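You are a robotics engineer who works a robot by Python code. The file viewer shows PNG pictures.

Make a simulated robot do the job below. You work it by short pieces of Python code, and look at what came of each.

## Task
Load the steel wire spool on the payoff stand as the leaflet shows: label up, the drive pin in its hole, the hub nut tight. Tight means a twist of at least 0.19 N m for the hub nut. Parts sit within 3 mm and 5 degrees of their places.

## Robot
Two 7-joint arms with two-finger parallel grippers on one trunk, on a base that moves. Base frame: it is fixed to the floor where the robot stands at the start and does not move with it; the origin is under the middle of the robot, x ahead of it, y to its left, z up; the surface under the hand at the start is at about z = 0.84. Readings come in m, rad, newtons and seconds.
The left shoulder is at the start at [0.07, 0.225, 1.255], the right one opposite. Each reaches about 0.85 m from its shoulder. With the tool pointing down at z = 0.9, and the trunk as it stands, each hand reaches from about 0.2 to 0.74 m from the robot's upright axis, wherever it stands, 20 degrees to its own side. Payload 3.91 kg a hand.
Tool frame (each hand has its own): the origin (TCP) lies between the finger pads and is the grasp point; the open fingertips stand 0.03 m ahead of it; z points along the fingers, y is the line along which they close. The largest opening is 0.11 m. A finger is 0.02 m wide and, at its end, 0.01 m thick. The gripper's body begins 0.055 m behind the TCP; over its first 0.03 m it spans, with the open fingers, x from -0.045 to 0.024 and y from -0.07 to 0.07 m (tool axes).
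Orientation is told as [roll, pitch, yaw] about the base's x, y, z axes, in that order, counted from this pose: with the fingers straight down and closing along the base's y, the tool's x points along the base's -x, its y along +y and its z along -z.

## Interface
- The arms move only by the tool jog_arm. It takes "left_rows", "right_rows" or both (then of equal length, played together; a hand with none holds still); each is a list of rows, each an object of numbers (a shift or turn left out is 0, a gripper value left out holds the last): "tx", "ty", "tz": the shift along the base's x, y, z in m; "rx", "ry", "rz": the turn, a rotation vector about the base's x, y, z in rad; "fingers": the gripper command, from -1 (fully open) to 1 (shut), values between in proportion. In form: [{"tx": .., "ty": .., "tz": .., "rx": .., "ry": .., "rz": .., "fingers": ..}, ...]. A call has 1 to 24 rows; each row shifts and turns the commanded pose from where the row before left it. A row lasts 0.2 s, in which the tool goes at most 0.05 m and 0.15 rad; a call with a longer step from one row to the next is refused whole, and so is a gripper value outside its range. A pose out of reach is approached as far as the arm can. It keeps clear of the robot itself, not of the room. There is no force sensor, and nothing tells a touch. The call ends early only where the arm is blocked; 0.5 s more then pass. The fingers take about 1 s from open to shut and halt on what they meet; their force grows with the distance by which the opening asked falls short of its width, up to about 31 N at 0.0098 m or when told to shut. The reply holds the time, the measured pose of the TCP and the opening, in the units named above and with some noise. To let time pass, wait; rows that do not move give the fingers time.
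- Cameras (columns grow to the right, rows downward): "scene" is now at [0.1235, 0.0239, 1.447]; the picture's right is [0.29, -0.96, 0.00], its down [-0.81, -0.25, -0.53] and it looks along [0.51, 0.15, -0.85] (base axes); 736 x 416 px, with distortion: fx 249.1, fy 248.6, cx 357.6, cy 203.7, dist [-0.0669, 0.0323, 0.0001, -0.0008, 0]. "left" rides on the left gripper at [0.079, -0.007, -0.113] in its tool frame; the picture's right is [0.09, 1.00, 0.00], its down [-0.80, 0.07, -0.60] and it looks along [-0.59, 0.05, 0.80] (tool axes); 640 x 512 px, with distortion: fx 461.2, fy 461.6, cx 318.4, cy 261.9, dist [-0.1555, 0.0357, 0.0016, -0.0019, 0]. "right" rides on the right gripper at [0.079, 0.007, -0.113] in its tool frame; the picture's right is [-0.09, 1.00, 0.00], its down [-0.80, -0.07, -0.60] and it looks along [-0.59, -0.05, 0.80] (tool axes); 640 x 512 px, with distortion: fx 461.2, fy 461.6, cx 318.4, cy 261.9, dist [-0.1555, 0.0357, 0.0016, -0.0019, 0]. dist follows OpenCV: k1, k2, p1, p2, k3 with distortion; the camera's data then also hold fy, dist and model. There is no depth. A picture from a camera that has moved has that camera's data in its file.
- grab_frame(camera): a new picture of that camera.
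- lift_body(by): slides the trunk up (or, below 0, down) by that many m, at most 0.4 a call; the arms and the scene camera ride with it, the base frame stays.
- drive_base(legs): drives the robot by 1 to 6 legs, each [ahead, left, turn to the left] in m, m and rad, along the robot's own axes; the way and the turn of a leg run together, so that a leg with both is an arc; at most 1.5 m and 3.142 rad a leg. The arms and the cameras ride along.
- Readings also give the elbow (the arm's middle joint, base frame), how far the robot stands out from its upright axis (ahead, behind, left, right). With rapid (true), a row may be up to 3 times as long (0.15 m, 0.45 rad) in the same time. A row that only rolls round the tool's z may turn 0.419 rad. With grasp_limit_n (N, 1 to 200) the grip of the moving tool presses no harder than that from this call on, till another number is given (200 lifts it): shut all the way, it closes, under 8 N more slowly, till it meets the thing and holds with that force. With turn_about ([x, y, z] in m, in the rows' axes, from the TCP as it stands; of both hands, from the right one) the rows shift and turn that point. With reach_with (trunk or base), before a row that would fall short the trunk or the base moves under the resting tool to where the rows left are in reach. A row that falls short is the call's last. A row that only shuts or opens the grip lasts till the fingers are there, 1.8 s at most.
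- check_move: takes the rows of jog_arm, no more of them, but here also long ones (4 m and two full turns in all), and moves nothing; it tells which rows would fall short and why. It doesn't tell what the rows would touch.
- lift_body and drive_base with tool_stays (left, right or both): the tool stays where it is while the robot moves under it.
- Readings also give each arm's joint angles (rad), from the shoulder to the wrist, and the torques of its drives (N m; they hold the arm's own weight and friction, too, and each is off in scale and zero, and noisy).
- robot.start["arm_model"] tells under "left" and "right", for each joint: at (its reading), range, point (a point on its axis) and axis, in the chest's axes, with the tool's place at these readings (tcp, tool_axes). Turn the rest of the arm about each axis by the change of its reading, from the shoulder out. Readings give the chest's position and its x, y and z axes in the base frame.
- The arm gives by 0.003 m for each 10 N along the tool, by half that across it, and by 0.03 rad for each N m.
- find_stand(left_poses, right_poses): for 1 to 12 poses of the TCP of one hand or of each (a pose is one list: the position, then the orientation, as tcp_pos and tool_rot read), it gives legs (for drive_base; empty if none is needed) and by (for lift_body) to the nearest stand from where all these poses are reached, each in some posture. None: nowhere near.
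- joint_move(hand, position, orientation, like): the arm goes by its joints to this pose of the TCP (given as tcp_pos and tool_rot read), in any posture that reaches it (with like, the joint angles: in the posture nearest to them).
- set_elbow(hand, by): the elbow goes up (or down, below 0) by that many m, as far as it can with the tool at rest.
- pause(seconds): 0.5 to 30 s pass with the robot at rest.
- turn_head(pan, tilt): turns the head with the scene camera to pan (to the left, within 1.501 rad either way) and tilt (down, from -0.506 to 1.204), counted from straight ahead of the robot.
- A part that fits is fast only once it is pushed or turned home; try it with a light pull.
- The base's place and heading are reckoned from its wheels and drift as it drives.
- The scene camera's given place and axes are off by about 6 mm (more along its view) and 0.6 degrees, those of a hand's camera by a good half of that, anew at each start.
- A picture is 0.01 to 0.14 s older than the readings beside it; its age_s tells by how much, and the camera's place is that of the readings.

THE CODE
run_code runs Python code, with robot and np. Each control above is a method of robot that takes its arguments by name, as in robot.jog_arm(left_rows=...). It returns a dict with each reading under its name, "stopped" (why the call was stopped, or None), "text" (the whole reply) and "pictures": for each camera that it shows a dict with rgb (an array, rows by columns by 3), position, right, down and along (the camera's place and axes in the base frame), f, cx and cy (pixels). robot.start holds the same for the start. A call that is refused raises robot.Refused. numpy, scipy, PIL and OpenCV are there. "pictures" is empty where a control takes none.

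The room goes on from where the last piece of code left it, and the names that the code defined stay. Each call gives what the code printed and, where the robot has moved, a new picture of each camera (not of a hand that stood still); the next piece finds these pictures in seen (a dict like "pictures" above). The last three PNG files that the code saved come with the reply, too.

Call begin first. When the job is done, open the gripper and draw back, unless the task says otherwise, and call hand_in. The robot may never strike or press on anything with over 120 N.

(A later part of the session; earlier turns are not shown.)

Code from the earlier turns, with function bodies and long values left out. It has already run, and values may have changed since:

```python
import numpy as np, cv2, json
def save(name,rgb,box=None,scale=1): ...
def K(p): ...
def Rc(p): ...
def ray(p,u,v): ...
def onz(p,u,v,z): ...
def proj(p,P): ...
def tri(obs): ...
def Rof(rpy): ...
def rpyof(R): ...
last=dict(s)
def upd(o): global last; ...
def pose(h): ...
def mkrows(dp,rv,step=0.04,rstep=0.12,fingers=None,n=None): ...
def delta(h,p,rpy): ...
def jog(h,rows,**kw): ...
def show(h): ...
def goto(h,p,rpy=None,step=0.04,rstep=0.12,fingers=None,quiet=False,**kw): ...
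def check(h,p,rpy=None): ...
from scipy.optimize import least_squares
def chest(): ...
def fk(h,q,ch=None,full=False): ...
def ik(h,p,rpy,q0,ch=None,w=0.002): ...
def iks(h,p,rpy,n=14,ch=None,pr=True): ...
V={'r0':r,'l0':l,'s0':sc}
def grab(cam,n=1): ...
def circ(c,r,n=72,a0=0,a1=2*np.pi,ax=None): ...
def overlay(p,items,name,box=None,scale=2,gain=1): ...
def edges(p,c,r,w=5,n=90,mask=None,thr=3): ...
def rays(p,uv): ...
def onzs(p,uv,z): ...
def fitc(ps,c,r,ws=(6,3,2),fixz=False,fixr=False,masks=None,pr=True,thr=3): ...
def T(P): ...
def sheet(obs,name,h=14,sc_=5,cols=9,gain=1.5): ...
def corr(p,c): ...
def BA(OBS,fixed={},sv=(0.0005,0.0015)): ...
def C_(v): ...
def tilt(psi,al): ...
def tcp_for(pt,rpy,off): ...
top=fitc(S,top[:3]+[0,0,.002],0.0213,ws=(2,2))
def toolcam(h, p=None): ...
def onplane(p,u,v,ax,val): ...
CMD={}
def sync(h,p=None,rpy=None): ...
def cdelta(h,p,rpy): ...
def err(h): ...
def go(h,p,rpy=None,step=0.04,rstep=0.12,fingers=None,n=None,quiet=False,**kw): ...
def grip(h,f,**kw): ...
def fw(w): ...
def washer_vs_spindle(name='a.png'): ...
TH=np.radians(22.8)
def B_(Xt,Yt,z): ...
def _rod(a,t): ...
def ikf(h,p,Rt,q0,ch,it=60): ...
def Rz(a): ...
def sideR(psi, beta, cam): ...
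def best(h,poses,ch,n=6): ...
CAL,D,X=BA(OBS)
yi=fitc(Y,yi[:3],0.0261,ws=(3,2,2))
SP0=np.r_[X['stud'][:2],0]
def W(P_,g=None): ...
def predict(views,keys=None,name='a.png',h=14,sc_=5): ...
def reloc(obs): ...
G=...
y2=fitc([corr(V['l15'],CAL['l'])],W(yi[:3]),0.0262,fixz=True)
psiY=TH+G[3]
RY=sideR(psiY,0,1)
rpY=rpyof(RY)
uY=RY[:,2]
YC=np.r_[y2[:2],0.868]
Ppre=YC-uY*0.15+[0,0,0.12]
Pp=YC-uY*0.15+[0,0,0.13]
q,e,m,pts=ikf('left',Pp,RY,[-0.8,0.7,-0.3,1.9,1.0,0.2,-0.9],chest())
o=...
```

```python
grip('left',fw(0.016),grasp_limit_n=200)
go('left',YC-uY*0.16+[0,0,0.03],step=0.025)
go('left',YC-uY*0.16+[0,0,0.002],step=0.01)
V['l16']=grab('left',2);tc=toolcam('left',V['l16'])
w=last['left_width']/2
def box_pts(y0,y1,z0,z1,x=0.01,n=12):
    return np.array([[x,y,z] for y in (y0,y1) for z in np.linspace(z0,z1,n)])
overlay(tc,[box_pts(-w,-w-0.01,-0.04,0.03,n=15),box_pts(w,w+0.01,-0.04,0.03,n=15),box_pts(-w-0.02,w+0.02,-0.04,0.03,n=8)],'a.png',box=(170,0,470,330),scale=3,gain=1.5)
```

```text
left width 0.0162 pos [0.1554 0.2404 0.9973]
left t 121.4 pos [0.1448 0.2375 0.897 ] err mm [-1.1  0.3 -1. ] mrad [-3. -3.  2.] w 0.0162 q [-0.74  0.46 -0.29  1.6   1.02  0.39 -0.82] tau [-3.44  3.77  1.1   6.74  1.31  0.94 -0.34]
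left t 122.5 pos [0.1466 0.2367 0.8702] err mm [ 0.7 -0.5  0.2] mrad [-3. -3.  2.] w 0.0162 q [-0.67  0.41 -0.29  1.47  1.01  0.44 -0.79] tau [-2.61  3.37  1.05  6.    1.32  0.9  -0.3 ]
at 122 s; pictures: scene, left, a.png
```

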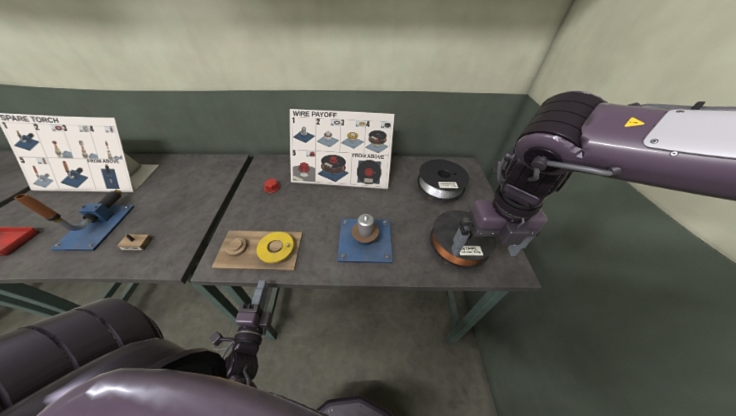

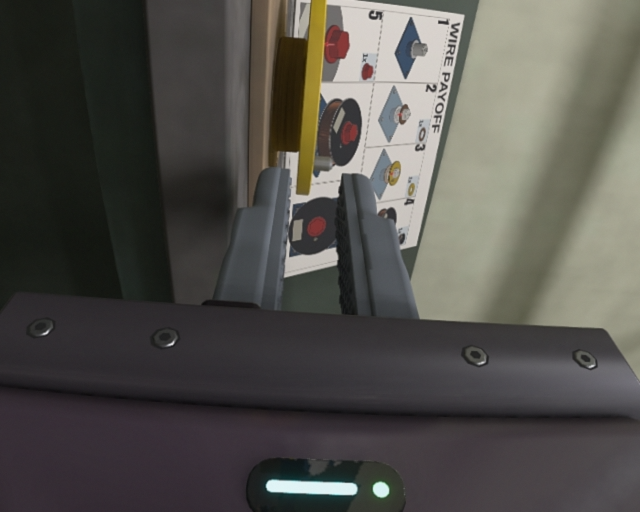

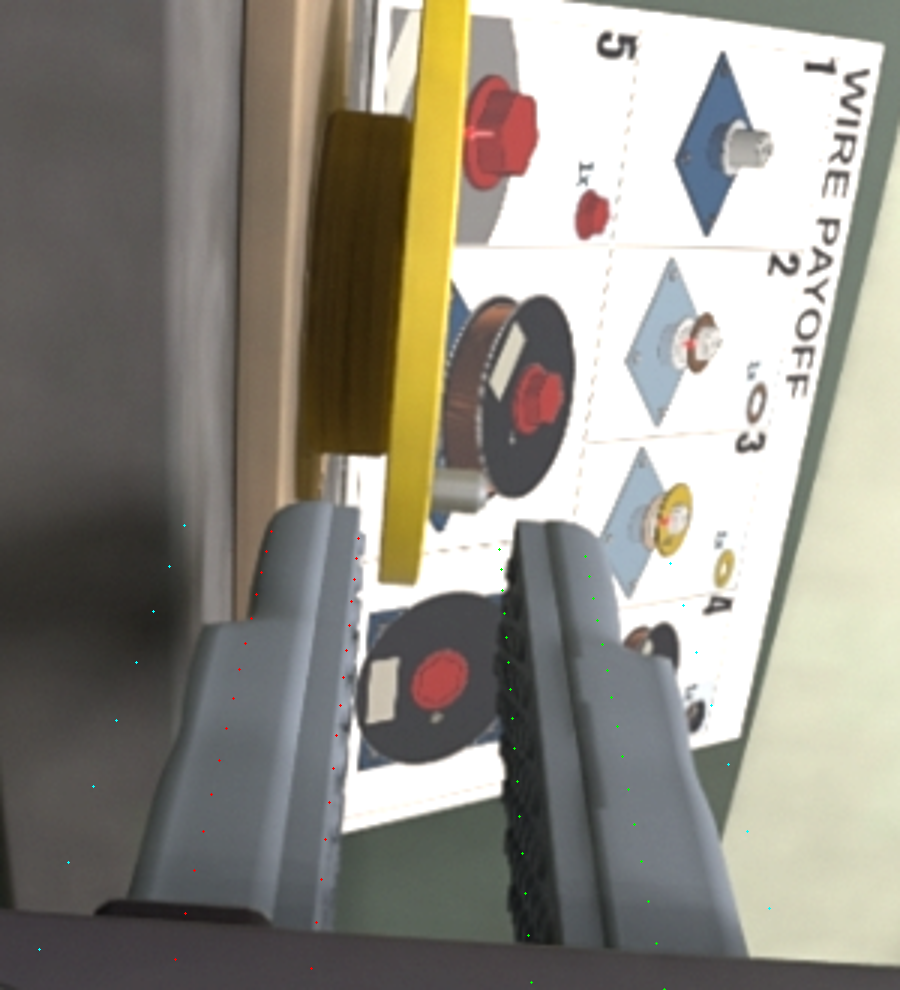

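```python
go('left',YC-uY*0.105+[0,0,0.002],step=0.012)
V['l17']=grab('left',2);p=corr(V['l17'],CAL['l'])
def line(a,b,n=40): return np.linspace(a,b,n)
fe=[W(X['wFR']),W(X['wFR'])+0.2*np.array([-np.sin(psiY),np.cos(psiY),0])]
overlay(p,[circ([*y2[:2],0.873],0.06,120),circ([*y2[:2],0.865],0.06,120),line(*fe),line(*(np.array(fe)-[0,0,0.008]))],'a.png',box=(170,0,420,300),scale=4,gain=1.3);print(fe)
```

```text
left t 123.9 pos [0.1965 0.2592 0.8703] err mm [-0.1  0.5  0.3] mrad [-3. -3.  2.] w 0.0162 q [-0.56  0.44 -0.27  1.42  0.93  0.38 -0.79] tau [-0.45  3.68  1.59  6.06  1.3   1.15 -0.29]
[array([0.2564, 0.2053, 0.8488]), array([0.1783, 0.3894, 0.8488])]
at 124 s; pictures: scene, left, a.png
```

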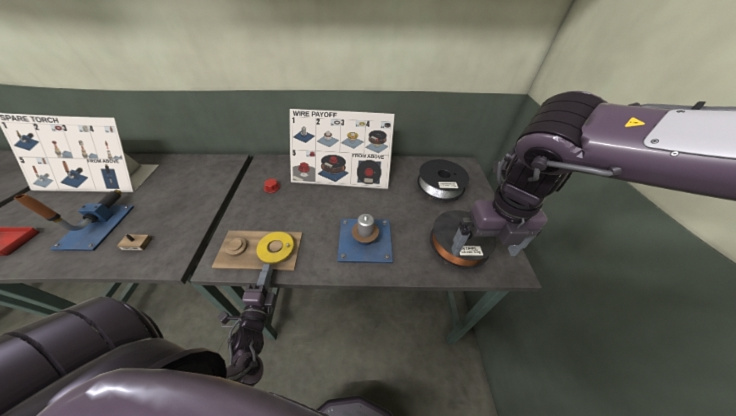

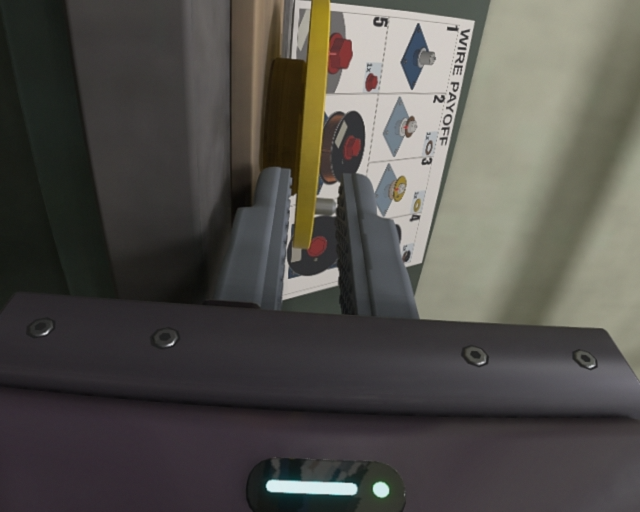

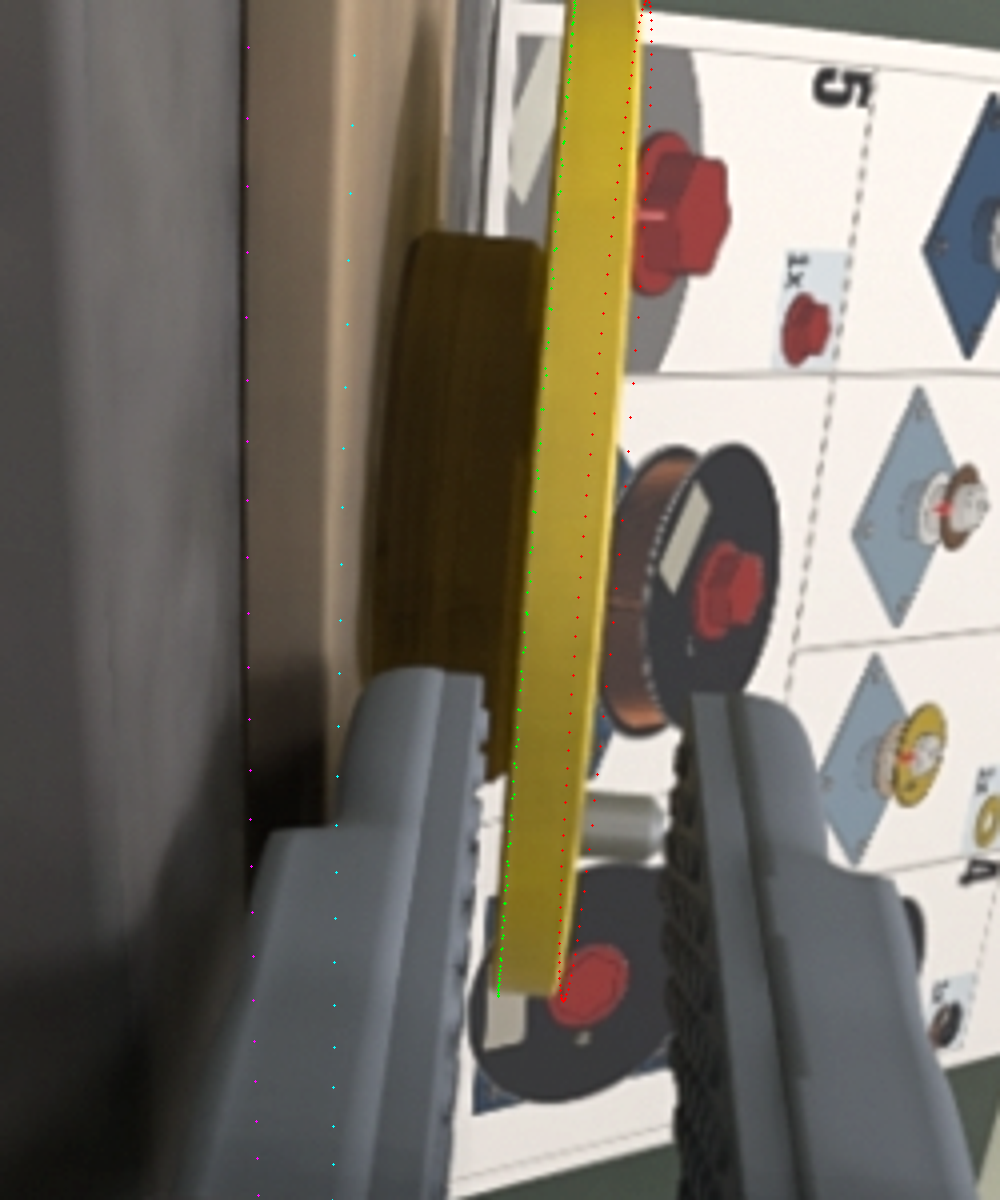

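```python
YC=np.r_[y2[:2],0.868]
go('left',YC-uY*0.10+[0,0,0.0002],n=2)
go('left',YC-uY*0.078+[0,0,0.0002],step=0.005)
p=grab('left');save('a.png',p['rgb'],(170,60,420,320),3)
o=jog('left',[{'fingers':fw(0.0125)}]);print(o['left_width'])
go('left',YC-uY*0.0705+[0,0,0.0008],step=0.003)
p=grab('left');save('b.png',p['rgb'],(170,60,420,320),3)
```

```text
left t 124.5 pos [0.1985 0.2604 0.868 ] err mm [-2.7 -0.2 -0.2] mrad [-3. -3.  2.] w 0.0162 q [-0.55  0.44 -0.27  1.41  0.92  0.38 -0.79] tau [-0.65  4.47  1.59  6.39  1.35  1.09 -0.28]
left t 125.8 pos [0.2212 0.27   0.8684] err mm [-0.2  0.8  0.2] mrad [-3. -3.  2.] w 0.0162 q [-0.49  0.44 -0.26  1.37  0.89  0.36 -0.79] tau [-0.38  4.88  1.72  6.53  1.35  0.9  -0.31]
0.0123
left t 127.6 pos [0.2263 0.2712 0.8683] err mm [-2.  -1.  -0.5] mrad [-5.  4.  2.] w 0.0124 q [-0.48  0.45 -0.26  1.37  0.88  0.35 -0.79] tau [ 2.9   5.4   2.06  7.57  1.39  1.25 -0.35]
at 128 s; pictures: scene, left, a.png, b.png
```

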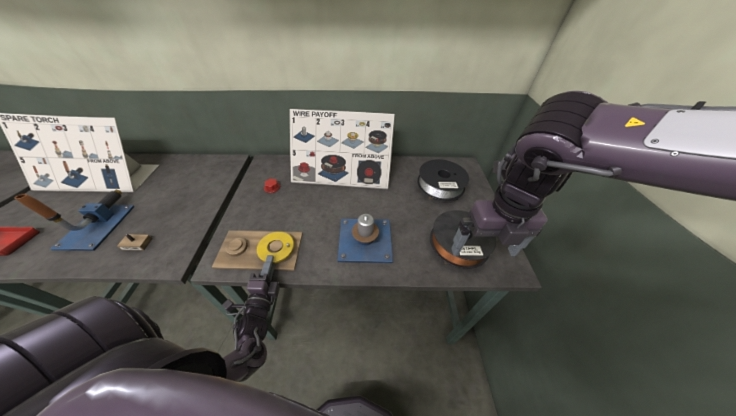

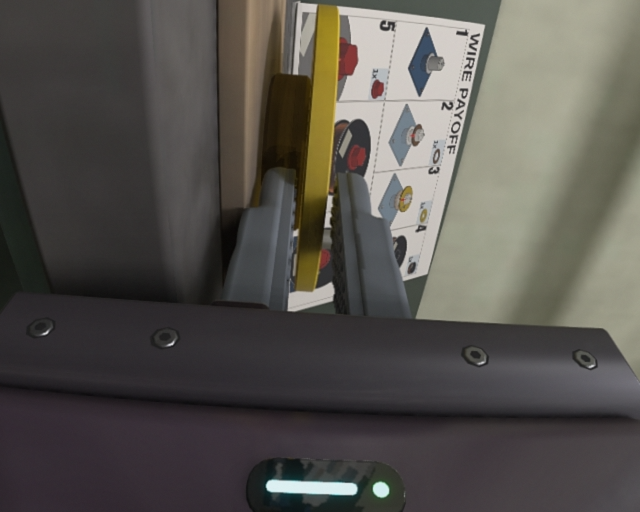

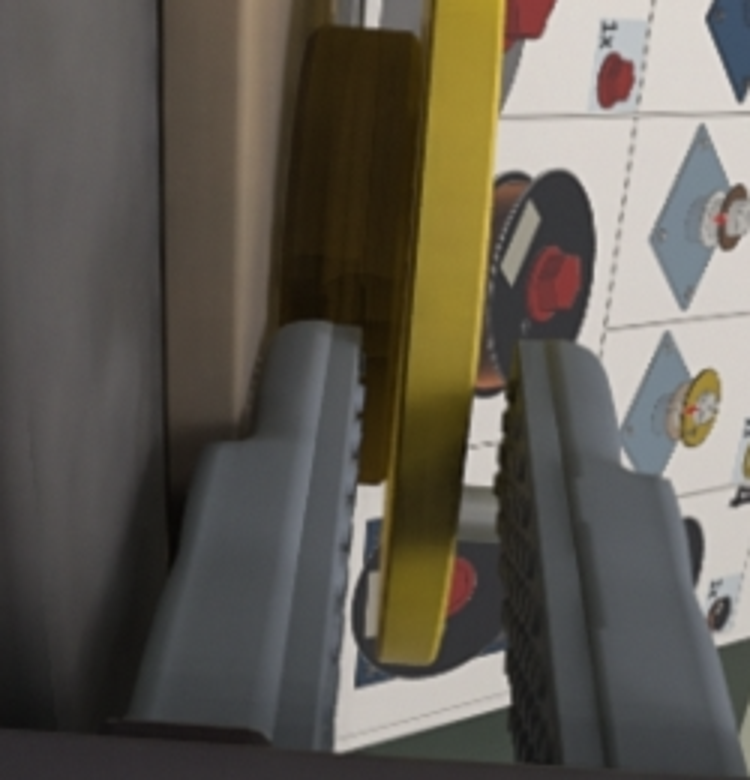

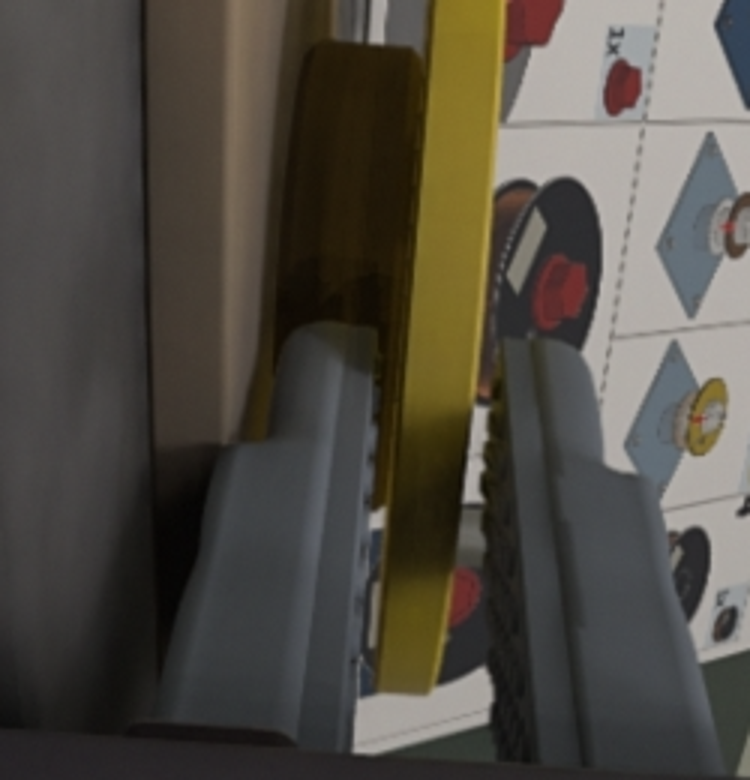

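```python
go('left',YC-uY*0.071+[0,0,0.0018],n=1)
grip('left',1)
p=grab('left');save('a.png',p['rgb'],(170,0,420,320),3)
go('left',CMD['left'][0]+[0,0,0.015],step=0.004)
p=grab('left');save('b.png',p['rgb'],(170,0,420,320),3)
```

```text
left t 127.9 pos [0.2263 0.2712 0.8683] err mm [-1.6 -0.8 -1.5] mrad [-5.  4. -0.] w 0.0124 q [-0.48  0.45 -0.26  1.37  0.88  0.35 -0.79] tau [ 2.1   5.45  2.2   8.02  1.31  1.23 -0.3 ]
left width 0.0071 pos [0.2285 0.272  0.8697]
left t 129.9 pos [0.2279 0.2714 0.8847] err mm [ 0.  -0.6 -0.1] mrad [-3.  2.  1.] w 0.0071 q [-0.52  0.48 -0.25  1.45  0.88  0.31 -0.81] tau [ 0.75  4.74  2.16  6.72  1.72  1.44 -0.31]
at 130 s; pictures: scene, left, a.png, b.png
```

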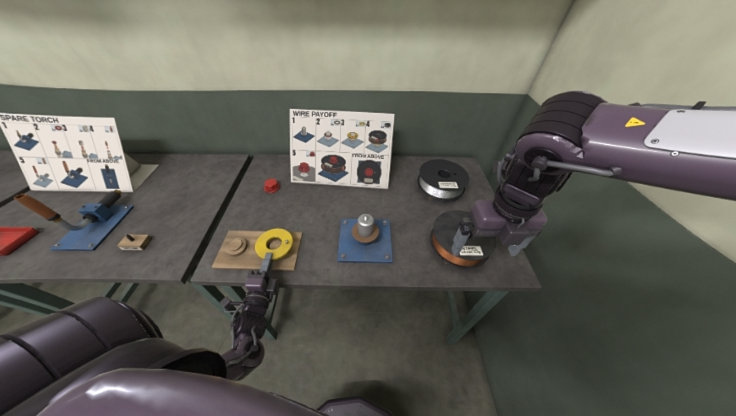

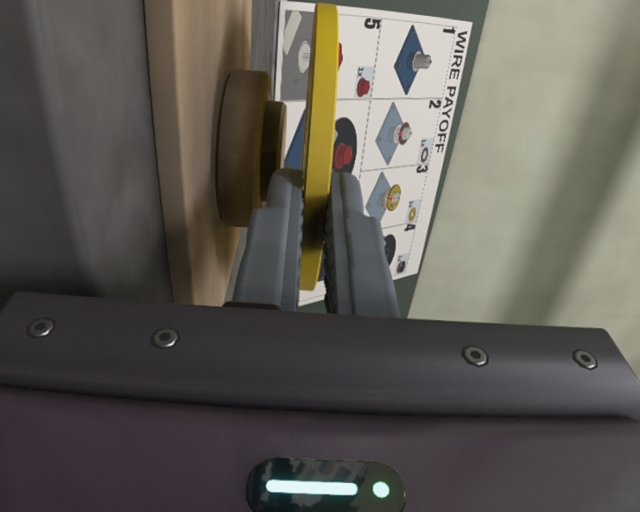

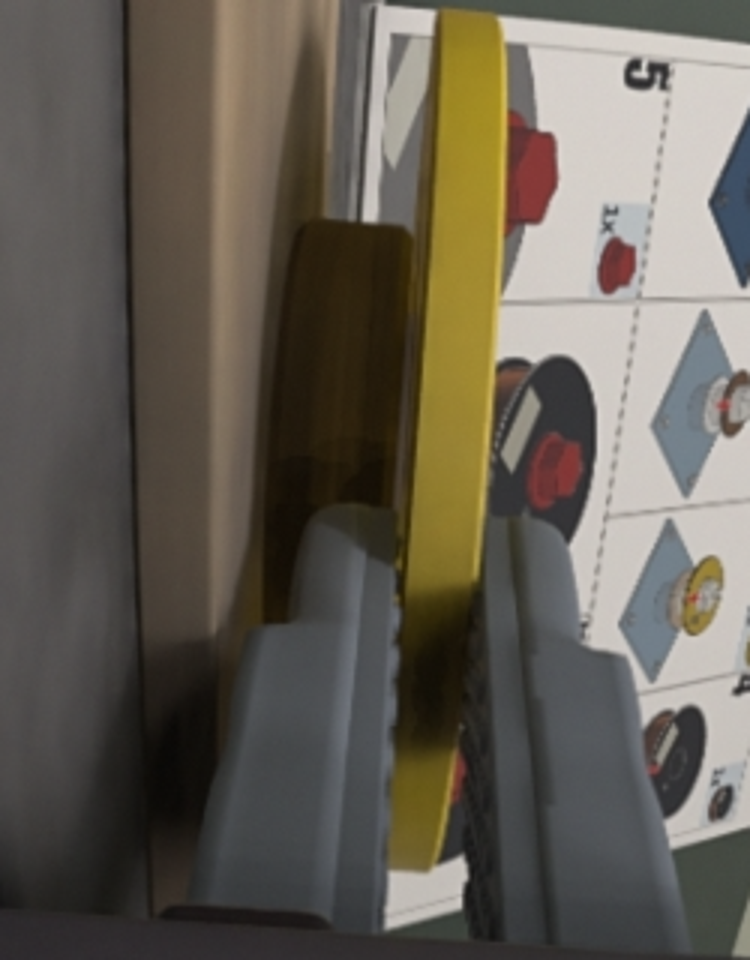

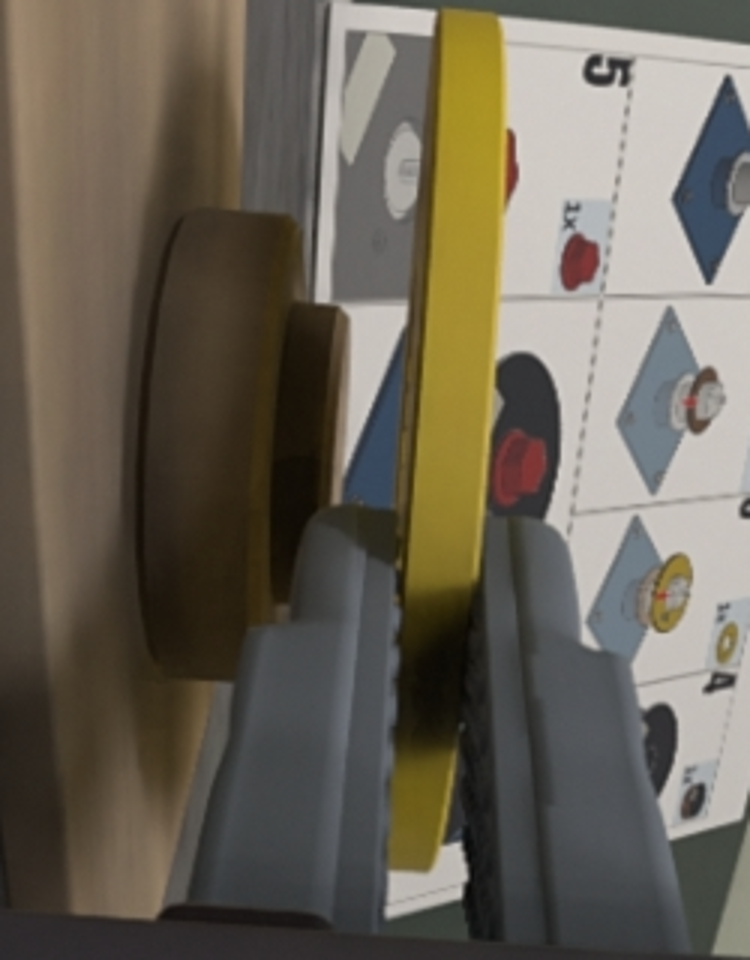

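```python
go('left',np.r_[CMD['left'][0][:2],1.0],step=0.02)
SPn=W(X['stud'])[:2]
PY=np.r_[SPn,0.995]-uY*0.071
check('left',PY,rpY)
rpR=tilt(np.radians(90),np.radians(60));PR=np.array([SPn[0],SPn[1]-0.135,1.10])
check('right',PR,rpR)
```

```text
left t 131.6 pos [0.2291 0.2699 1.0026] err mm [ 1.2 -2.1  2.6] mrad [-3.  2.  1.] w 0.0071 q [-0.77  0.68 -0.14  1.92  0.91  0.05 -0.89] tau [ 0.17  4.33  3.18  7.46  1.48  1.45 -0.33]
every row is in reach
every row is in reach
at 132 s; pictures: scene, left
```

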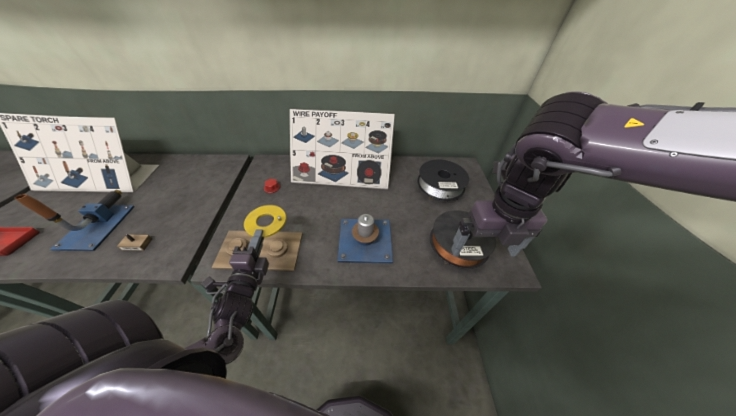

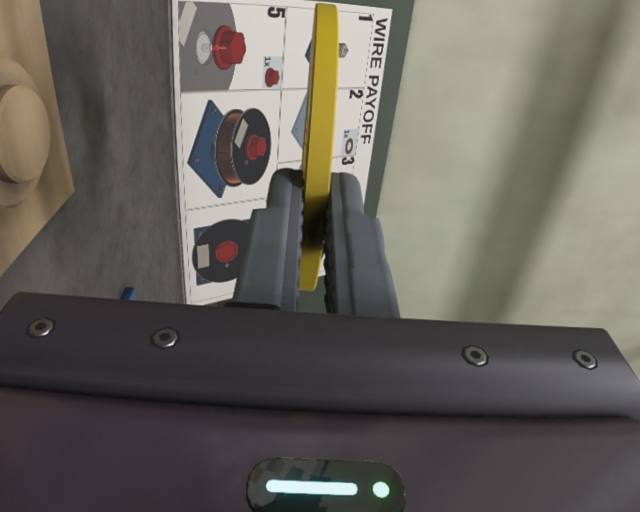

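```python
go('right',PR,rpR)
V['r9']=grab('right',2);p=corr(V['r9'],CAL['r']);save('b.png',p['rgb'])
s1=fitc([p],W(X['stud']),0.005,ws=(4,3,2),fixz=True,fixr=True);s2=fitc([p],W(top[:3]),0.0214,ws=(4,3,2),fixz=True,fixr=True)
go('left',PY+[0,0,0.005],step=0.03)
go('left',PY,n=2)
def plate_view(z,name='a.png',ws=(7,3,2)):
    p=corr(grab('right',2),CAL['r']);P_,r_=pose('left');c=P_+Rof(r_)[:,2]*0.071+[0,0,0.004]
    a=fitc([p],c,0.0262,ws=ws,fixr=True);b=fitc([p],a[:3],0.06,ws=(3,2,2),fixr=True);a2=fitc([p],c,0.0262,ws=ws,fixz=True)
    overlay(p,[circ(a[:3],a[3],40),circ(b[:3],b[3],40),circ(s1[:3],s1[3],20),circ(s2[:3],s2[3],40)],name,box=(180,20,460,300),scale=3)
    print('expected',c,'spindle',s2)
    return p,a,b
_=plate_view(0.999)
```

```text
right t 134.6 pos [ 0.4607 -0.0875  1.0982] err mm [ 1.   1.8 -1.8] mrad [ 5. -2.  3.] w 0.1099 q [ 1.55  0.32 -1.97  1.12 -0.17  0.71 -1.84] tau [18.89  0.2  11.82 -0.56  1.48  0.08  0.05]
fit [0.4584 0.0455 0.9727 0.005 ] n [80] med res mm 0.16
fit [0.4585 0.0454 0.957  0.0214] n [81] med res mm 0.20
left t 138.0 pos [0.3939 0.0191 1.0005] err mm [-0.4  1.2  0.5] mrad [-2. -0.  1.] w 0.0071 q [-0.06  0.08 -0.58  1.57  0.98  0.03 -1.47] tau [ 8.03 -1.47 -0.53  9.81  0.1   1.82 -0.27]
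left t 138.9 pos [0.394  0.0174 0.9944] err mm [-0.3 -0.5 -0.6] mrad [-1.  0.  1.] w 0.0071 q [-0.06  0.07 -0.58  1.55  0.98  0.05 -1.46] tau [ 7.69 -1.37 -0.48 10.35  0.14  1.63 -0.28]
fit [0.461  0.0443 0.9974 0.0262] n [90] med res mm 0.18
fit [0.4611 0.0447 0.9968 0.06  ] n [82] med res mm 0.16
fit [0.4611 0.0434 0.9983 0.0261] n [90] med res mm 0.17
expected [0.4593 0.0452 0.9983] spindle [0.4585 0.0454 0.957  0.0214]
at 139 s; pictures: scene, right, left, b.png, a.png
```

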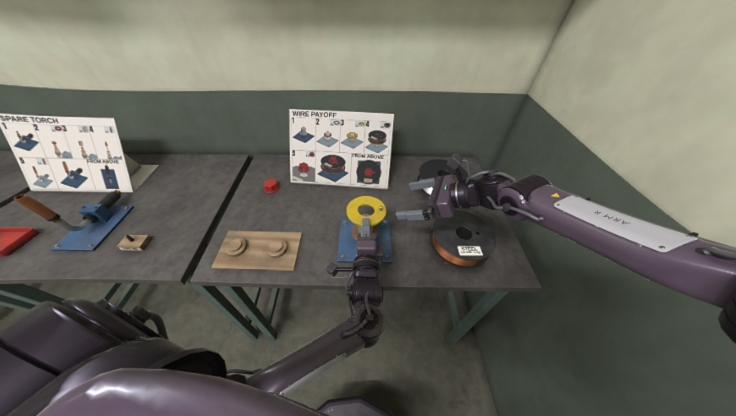

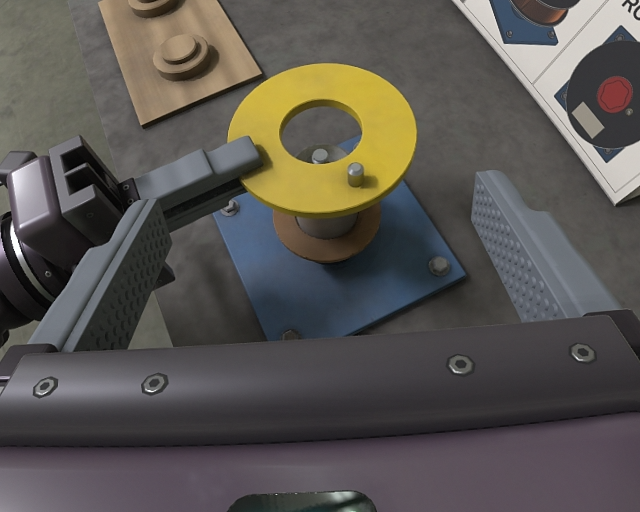

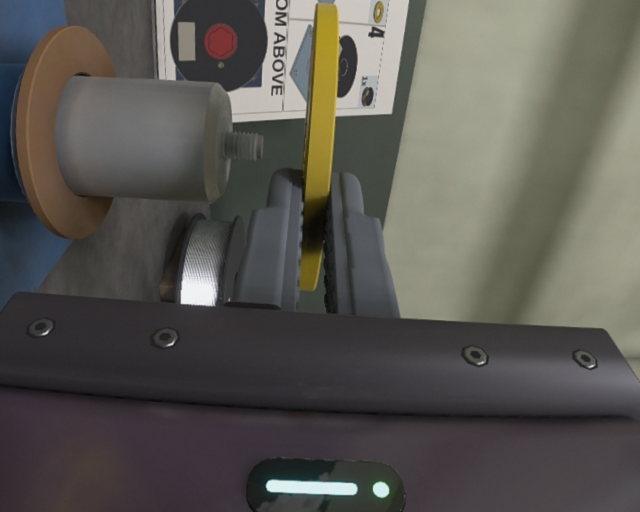

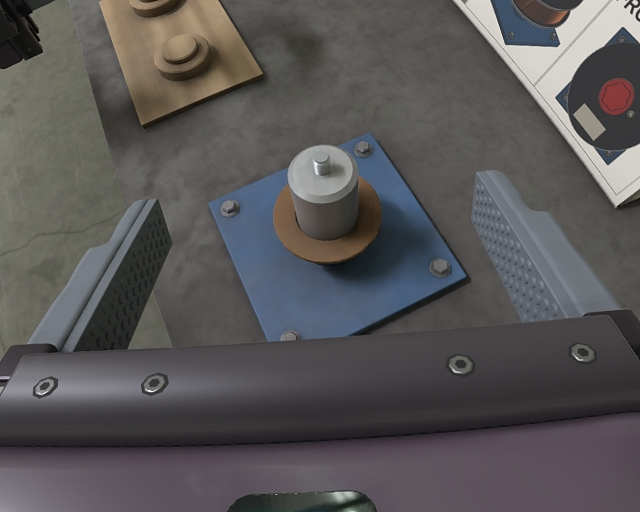

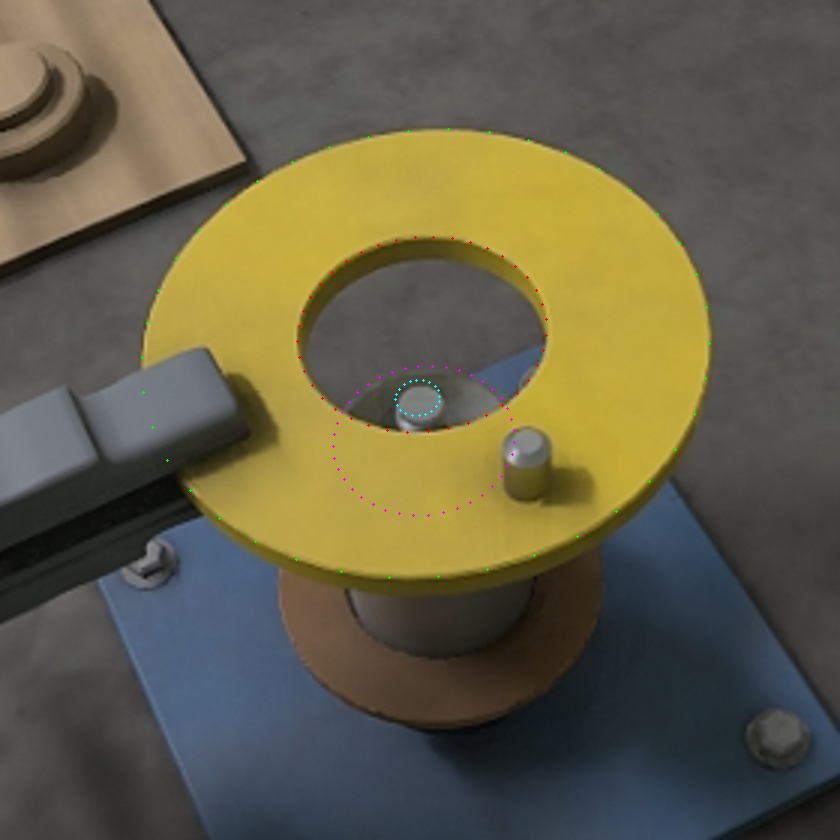

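```python
PY2=PY+[-0.0025,0,0]
go('left',np.r_[PY2[:2],0.964],step=0.006)
p,a,b=plate_view(0)
s3=fitc([p],s1[:3],0.005,ws=(4,3,2),fixz=True,fixr=True);s4=fitc([p],s2[:3],0.0214,ws=(3,2),fixz=True,fixr=True)
```

```text
left t 140.6 pos [0.3933 0.0187 0.9635] err mm [ 1.5  0.8 -0.5] mrad [-1.  0.  1.] w 0.0071 q [-0.05  0.04 -0.57  1.44  0.97  0.11 -1.39] tau [ 8.7  -2.23 -0.88  9.79  0.53  1.86 -0.29]
fit [0.4592 0.0438 0.9669 0.0262] n [90] med res mm 0.17
fit [0.4592 0.0446 0.966  0.06  ] n [84] med res mm 0.15
fit [0.4592 0.0435 0.9674 0.0261] n [90] med res mm 0.18
expected [0.4586 0.0465 0.9674] spindle [0.4585 0.0454 0.957  0.0214]
fit [0.4586 0.0436 0.9727 0.005 ] n [88] med res mm 0.19
fit [0.4587 0.0432 0.957  0.0214] n [66] med res mm 0.22
at 141 s; pictures: scene, left, a.png
```

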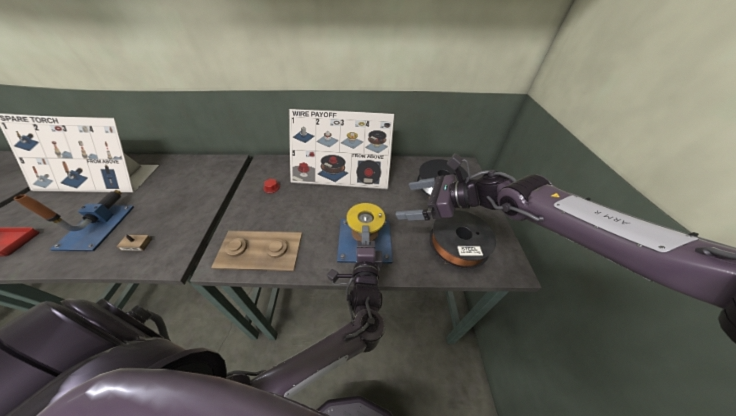

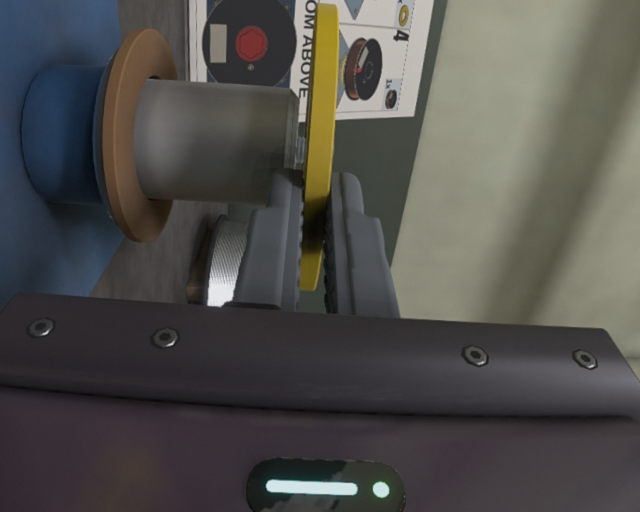

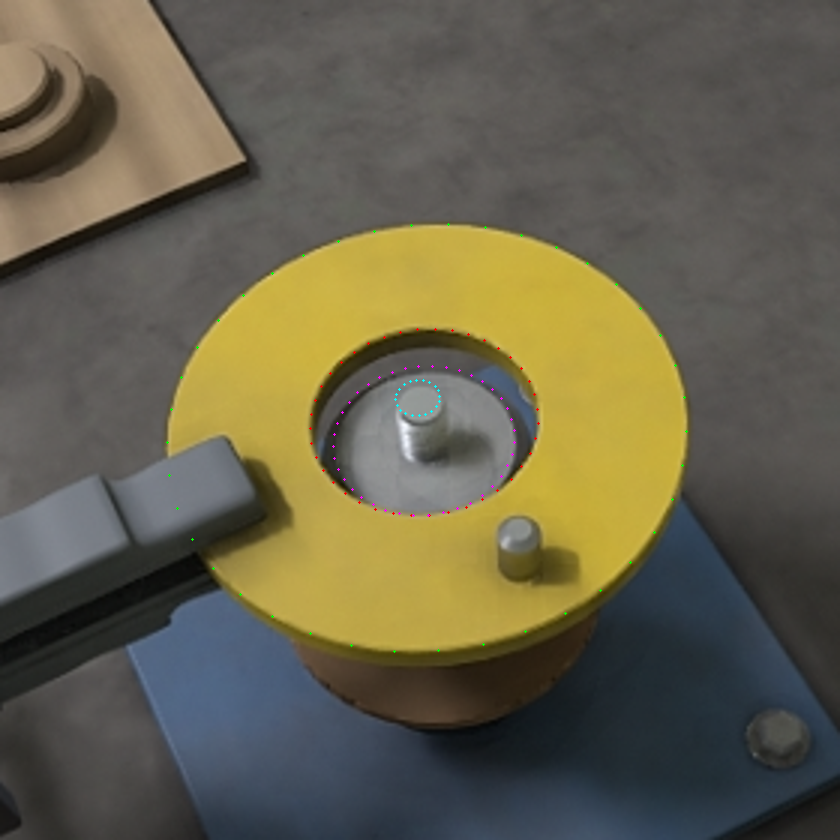

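```python
PY2=PY2+[0.0003,0,0]
go('left',np.r_[PY2[:2],0.94],step=0.003)
p=grab('right');save('b.png',p['rgb'],(100,40,480,320),2)
go('left',np.r_[PY2[:2],0.9155],step=0.004)
p=grab('right');save('a.png',p['rgb'],(0,40,480,360),2)
```

```text
left t 142.6 pos [0.3929 0.0174 0.9389] err mm [ 0.8 -0.5 -1.1] mrad [-2. -0.  1.] w 0.0071 q [-0.04  0.02 -0.56  1.33  0.97  0.17 -1.34] tau [ 8.51 -2.28 -0.91 10.07  0.51  1.67 -0.32]
left t 144.3 pos [0.3922 0.0181 0.9138] err mm [ 0.1  0.2 -1.7] mrad [-2. -0.  1.] w 0.0071 q [-0.02 -0.01 -0.54  1.22  0.96  0.23 -1.28] tau [ 8.72 -2.03 -0.97  9.99  0.69  1.51 -0.34]
at 144 s; pictures: scene, left, b.png, a.png
```

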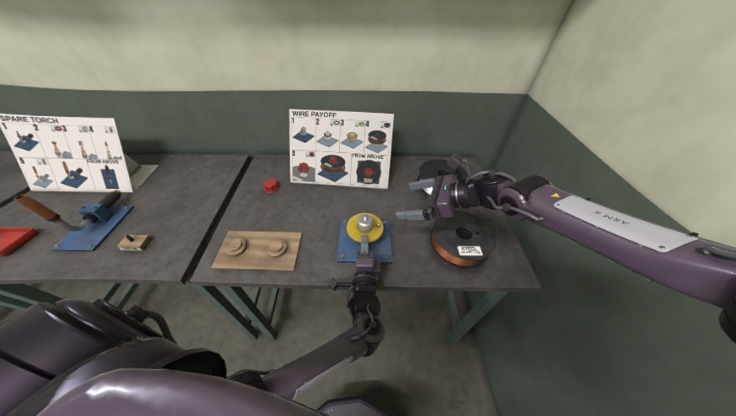

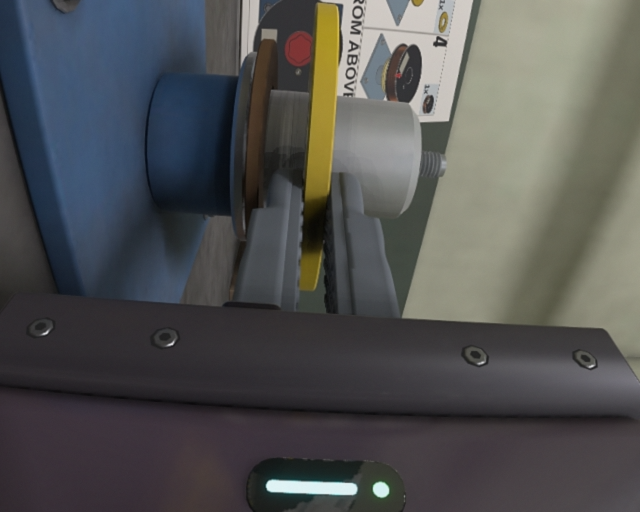

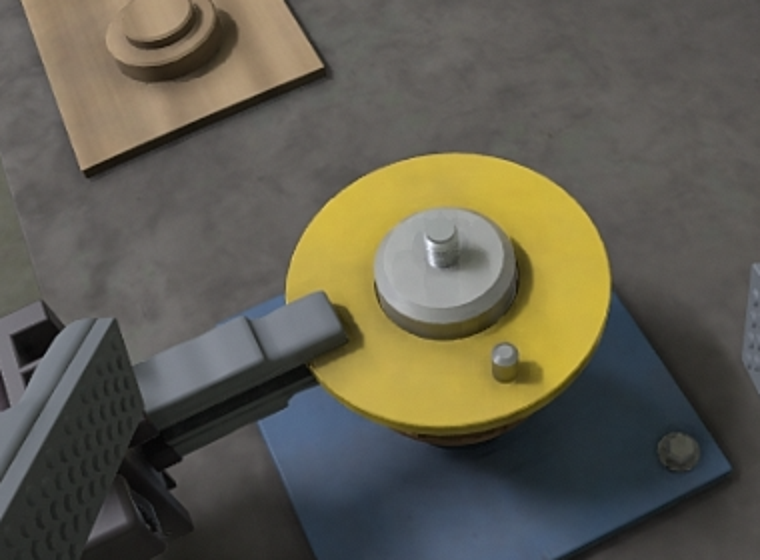

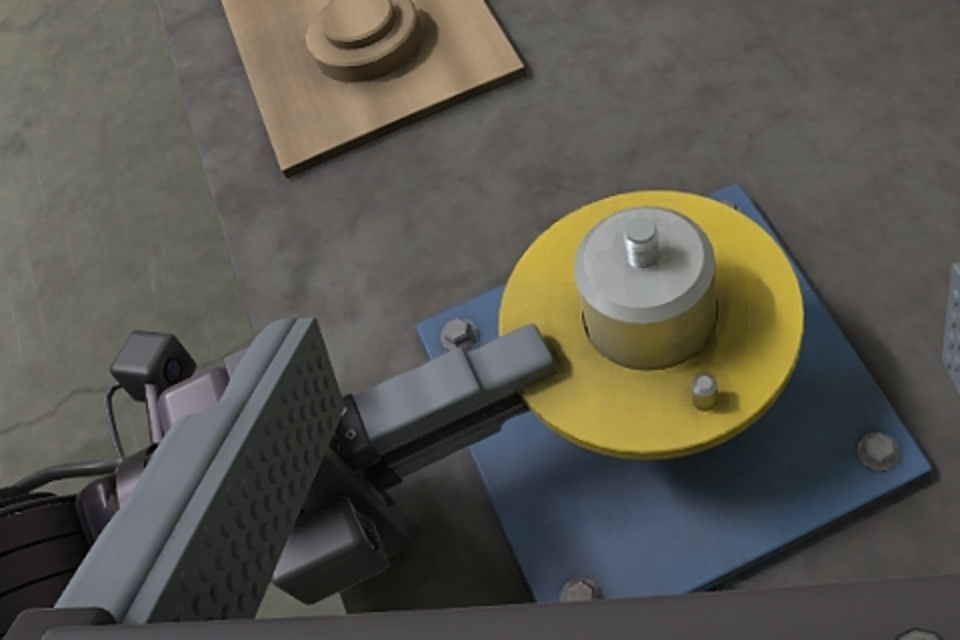

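```python
PL=CMD['left'][0].copy()
o=jog('left',[{'fingers':fw(0.011)}]);print(o['left_width'])
go('left',PL-uY*0.0065,step=0.002)
p=grab('left');save('a.png',p['rgb'],(130,0,470,320),2)
o=jog('left',[{'fingers':fw(w)} for w in np.arange(0.015,0.0501,0.005)]);print(o['left_width'])
o=upd(robot.pause(seconds=0.5))
p=grab('left');save('b.png',p['rgb'],(130,0,470,320),2)
```

```text
0.011
left t 146.5 pos [0.3868 0.0169 0.9142] err mm [ 0.7  1.5 -1.3] mrad [-3.  3.  1.] w 0.0108 q [-0.03 -0.01 -0.54  1.23  0.97  0.23 -1.29] tau [ 8.13 -2.88 -1.73  9.51  0.62  1.82 -0.27]
0.0505
at 149 s; pictures: scene, left, a.png, b.png
```

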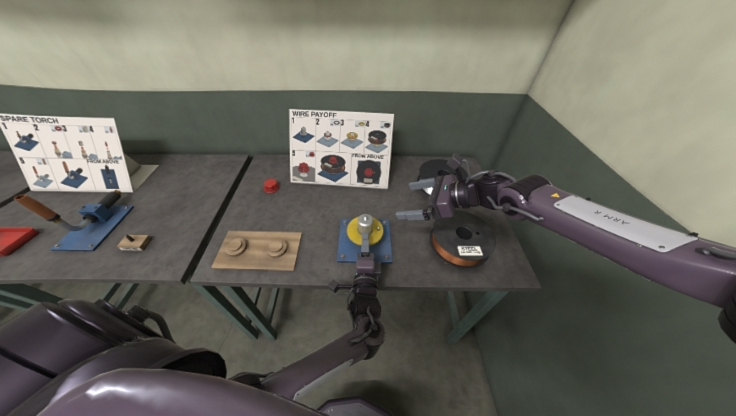

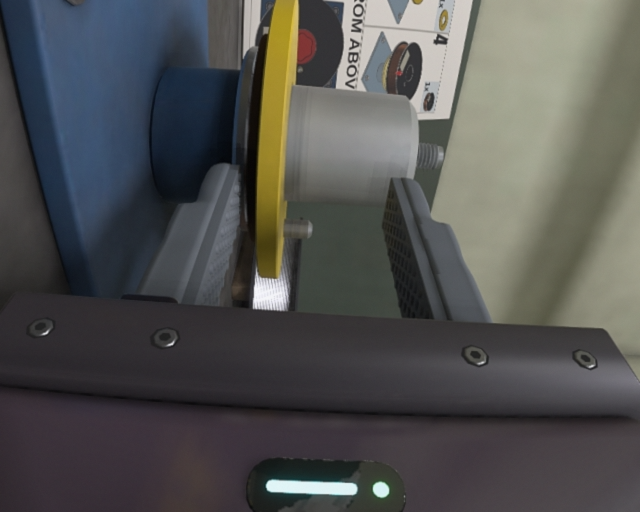

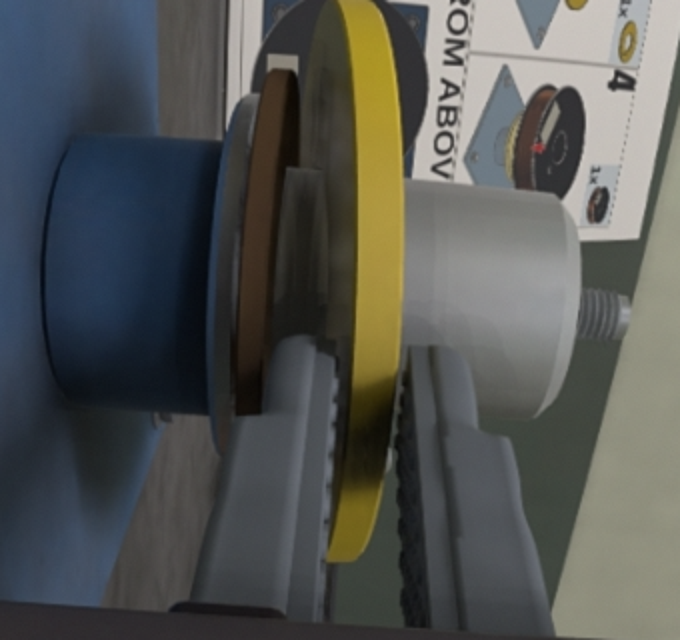

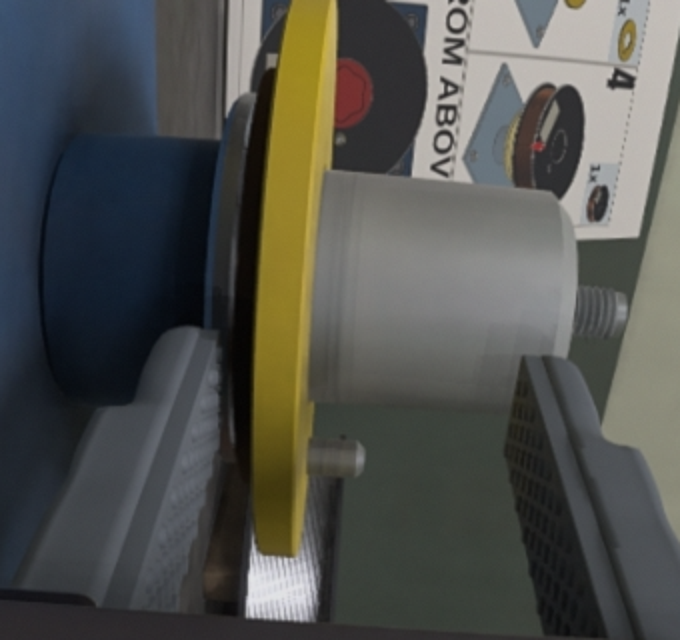

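```python
V['l18']=grab('left',2)
go('left',PL-uY*0.05,step=0.01)
go('left',PL-uY*0.08+[0,0,0.09],step=0.03)
go('left',PL-uY*0.08+[-0.06,0.16,0.12],step=0.04)
V['r10']=grab('right',3);p=corr(V['r10'],CAL['r'])
s3=fitc([p],s1[:3],0.005,ws=(4,3,2),fixz=True,fixr=True);s4=fitc([p],s2[:3],0.0214,ws=(3,2),fixz=True,fixr=True)
pf=fitc([p],[0.459,0.045,0.902],0.06,ws=(6,3,2),fixr=True)
overlay(p,[circ(pf[:3],pf[3],60),circ(s3[:3],s3[3],20),circ(s4[:3],s4[3],40)],'a.png',box=(230,120,430,290),scale=5)
```

```text
left t 150.6 pos [ 0.3459 -0.0008  0.9152] err mm [-0.2  0.8 -0.3] mrad [-1.  3.  1.] w 0.0505 q [-0.13 -0.01 -0.59  1.32  1.03  0.26 -1.31] tau [ 5.47 -2.26 -1.61  9.01  0.53  1.29 -0.34]
left t 151.8 pos [ 0.317  -0.0138  1.0056] err mm [-1.5 -0.5  0.1] mrad [-0.  6. -0.] w 0.0505 q [-0.24  0.08 -0.7   1.74  1.1   0.11 -1.55] tau [ 4.64 -2.55 -1.09  9.25  0.07  1.53 -0.28]
left t 153.9 pos [0.2577 0.1449 1.0357] err mm [-0.8 -1.8  0.2] mrad [-2.  4.  2.] w 0.0505 q [-0.56  0.52 -0.44  2.08  1.03 -0.02 -1.3 ] tau [ 0.98  2.3   0.98  9.41  0.61  1.43 -0.34]
fit [0.4583 0.0452 0.9727 0.005 ] n [75] med res mm 0.20
fit [0.4585 0.0452 0.957  0.0214] n [82] med res mm 0.19
fit [0.458  0.0457 0.9027 0.06  ] n [82] med res mm 0.18
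at 154 s; pictures: scene, left, a.png
```

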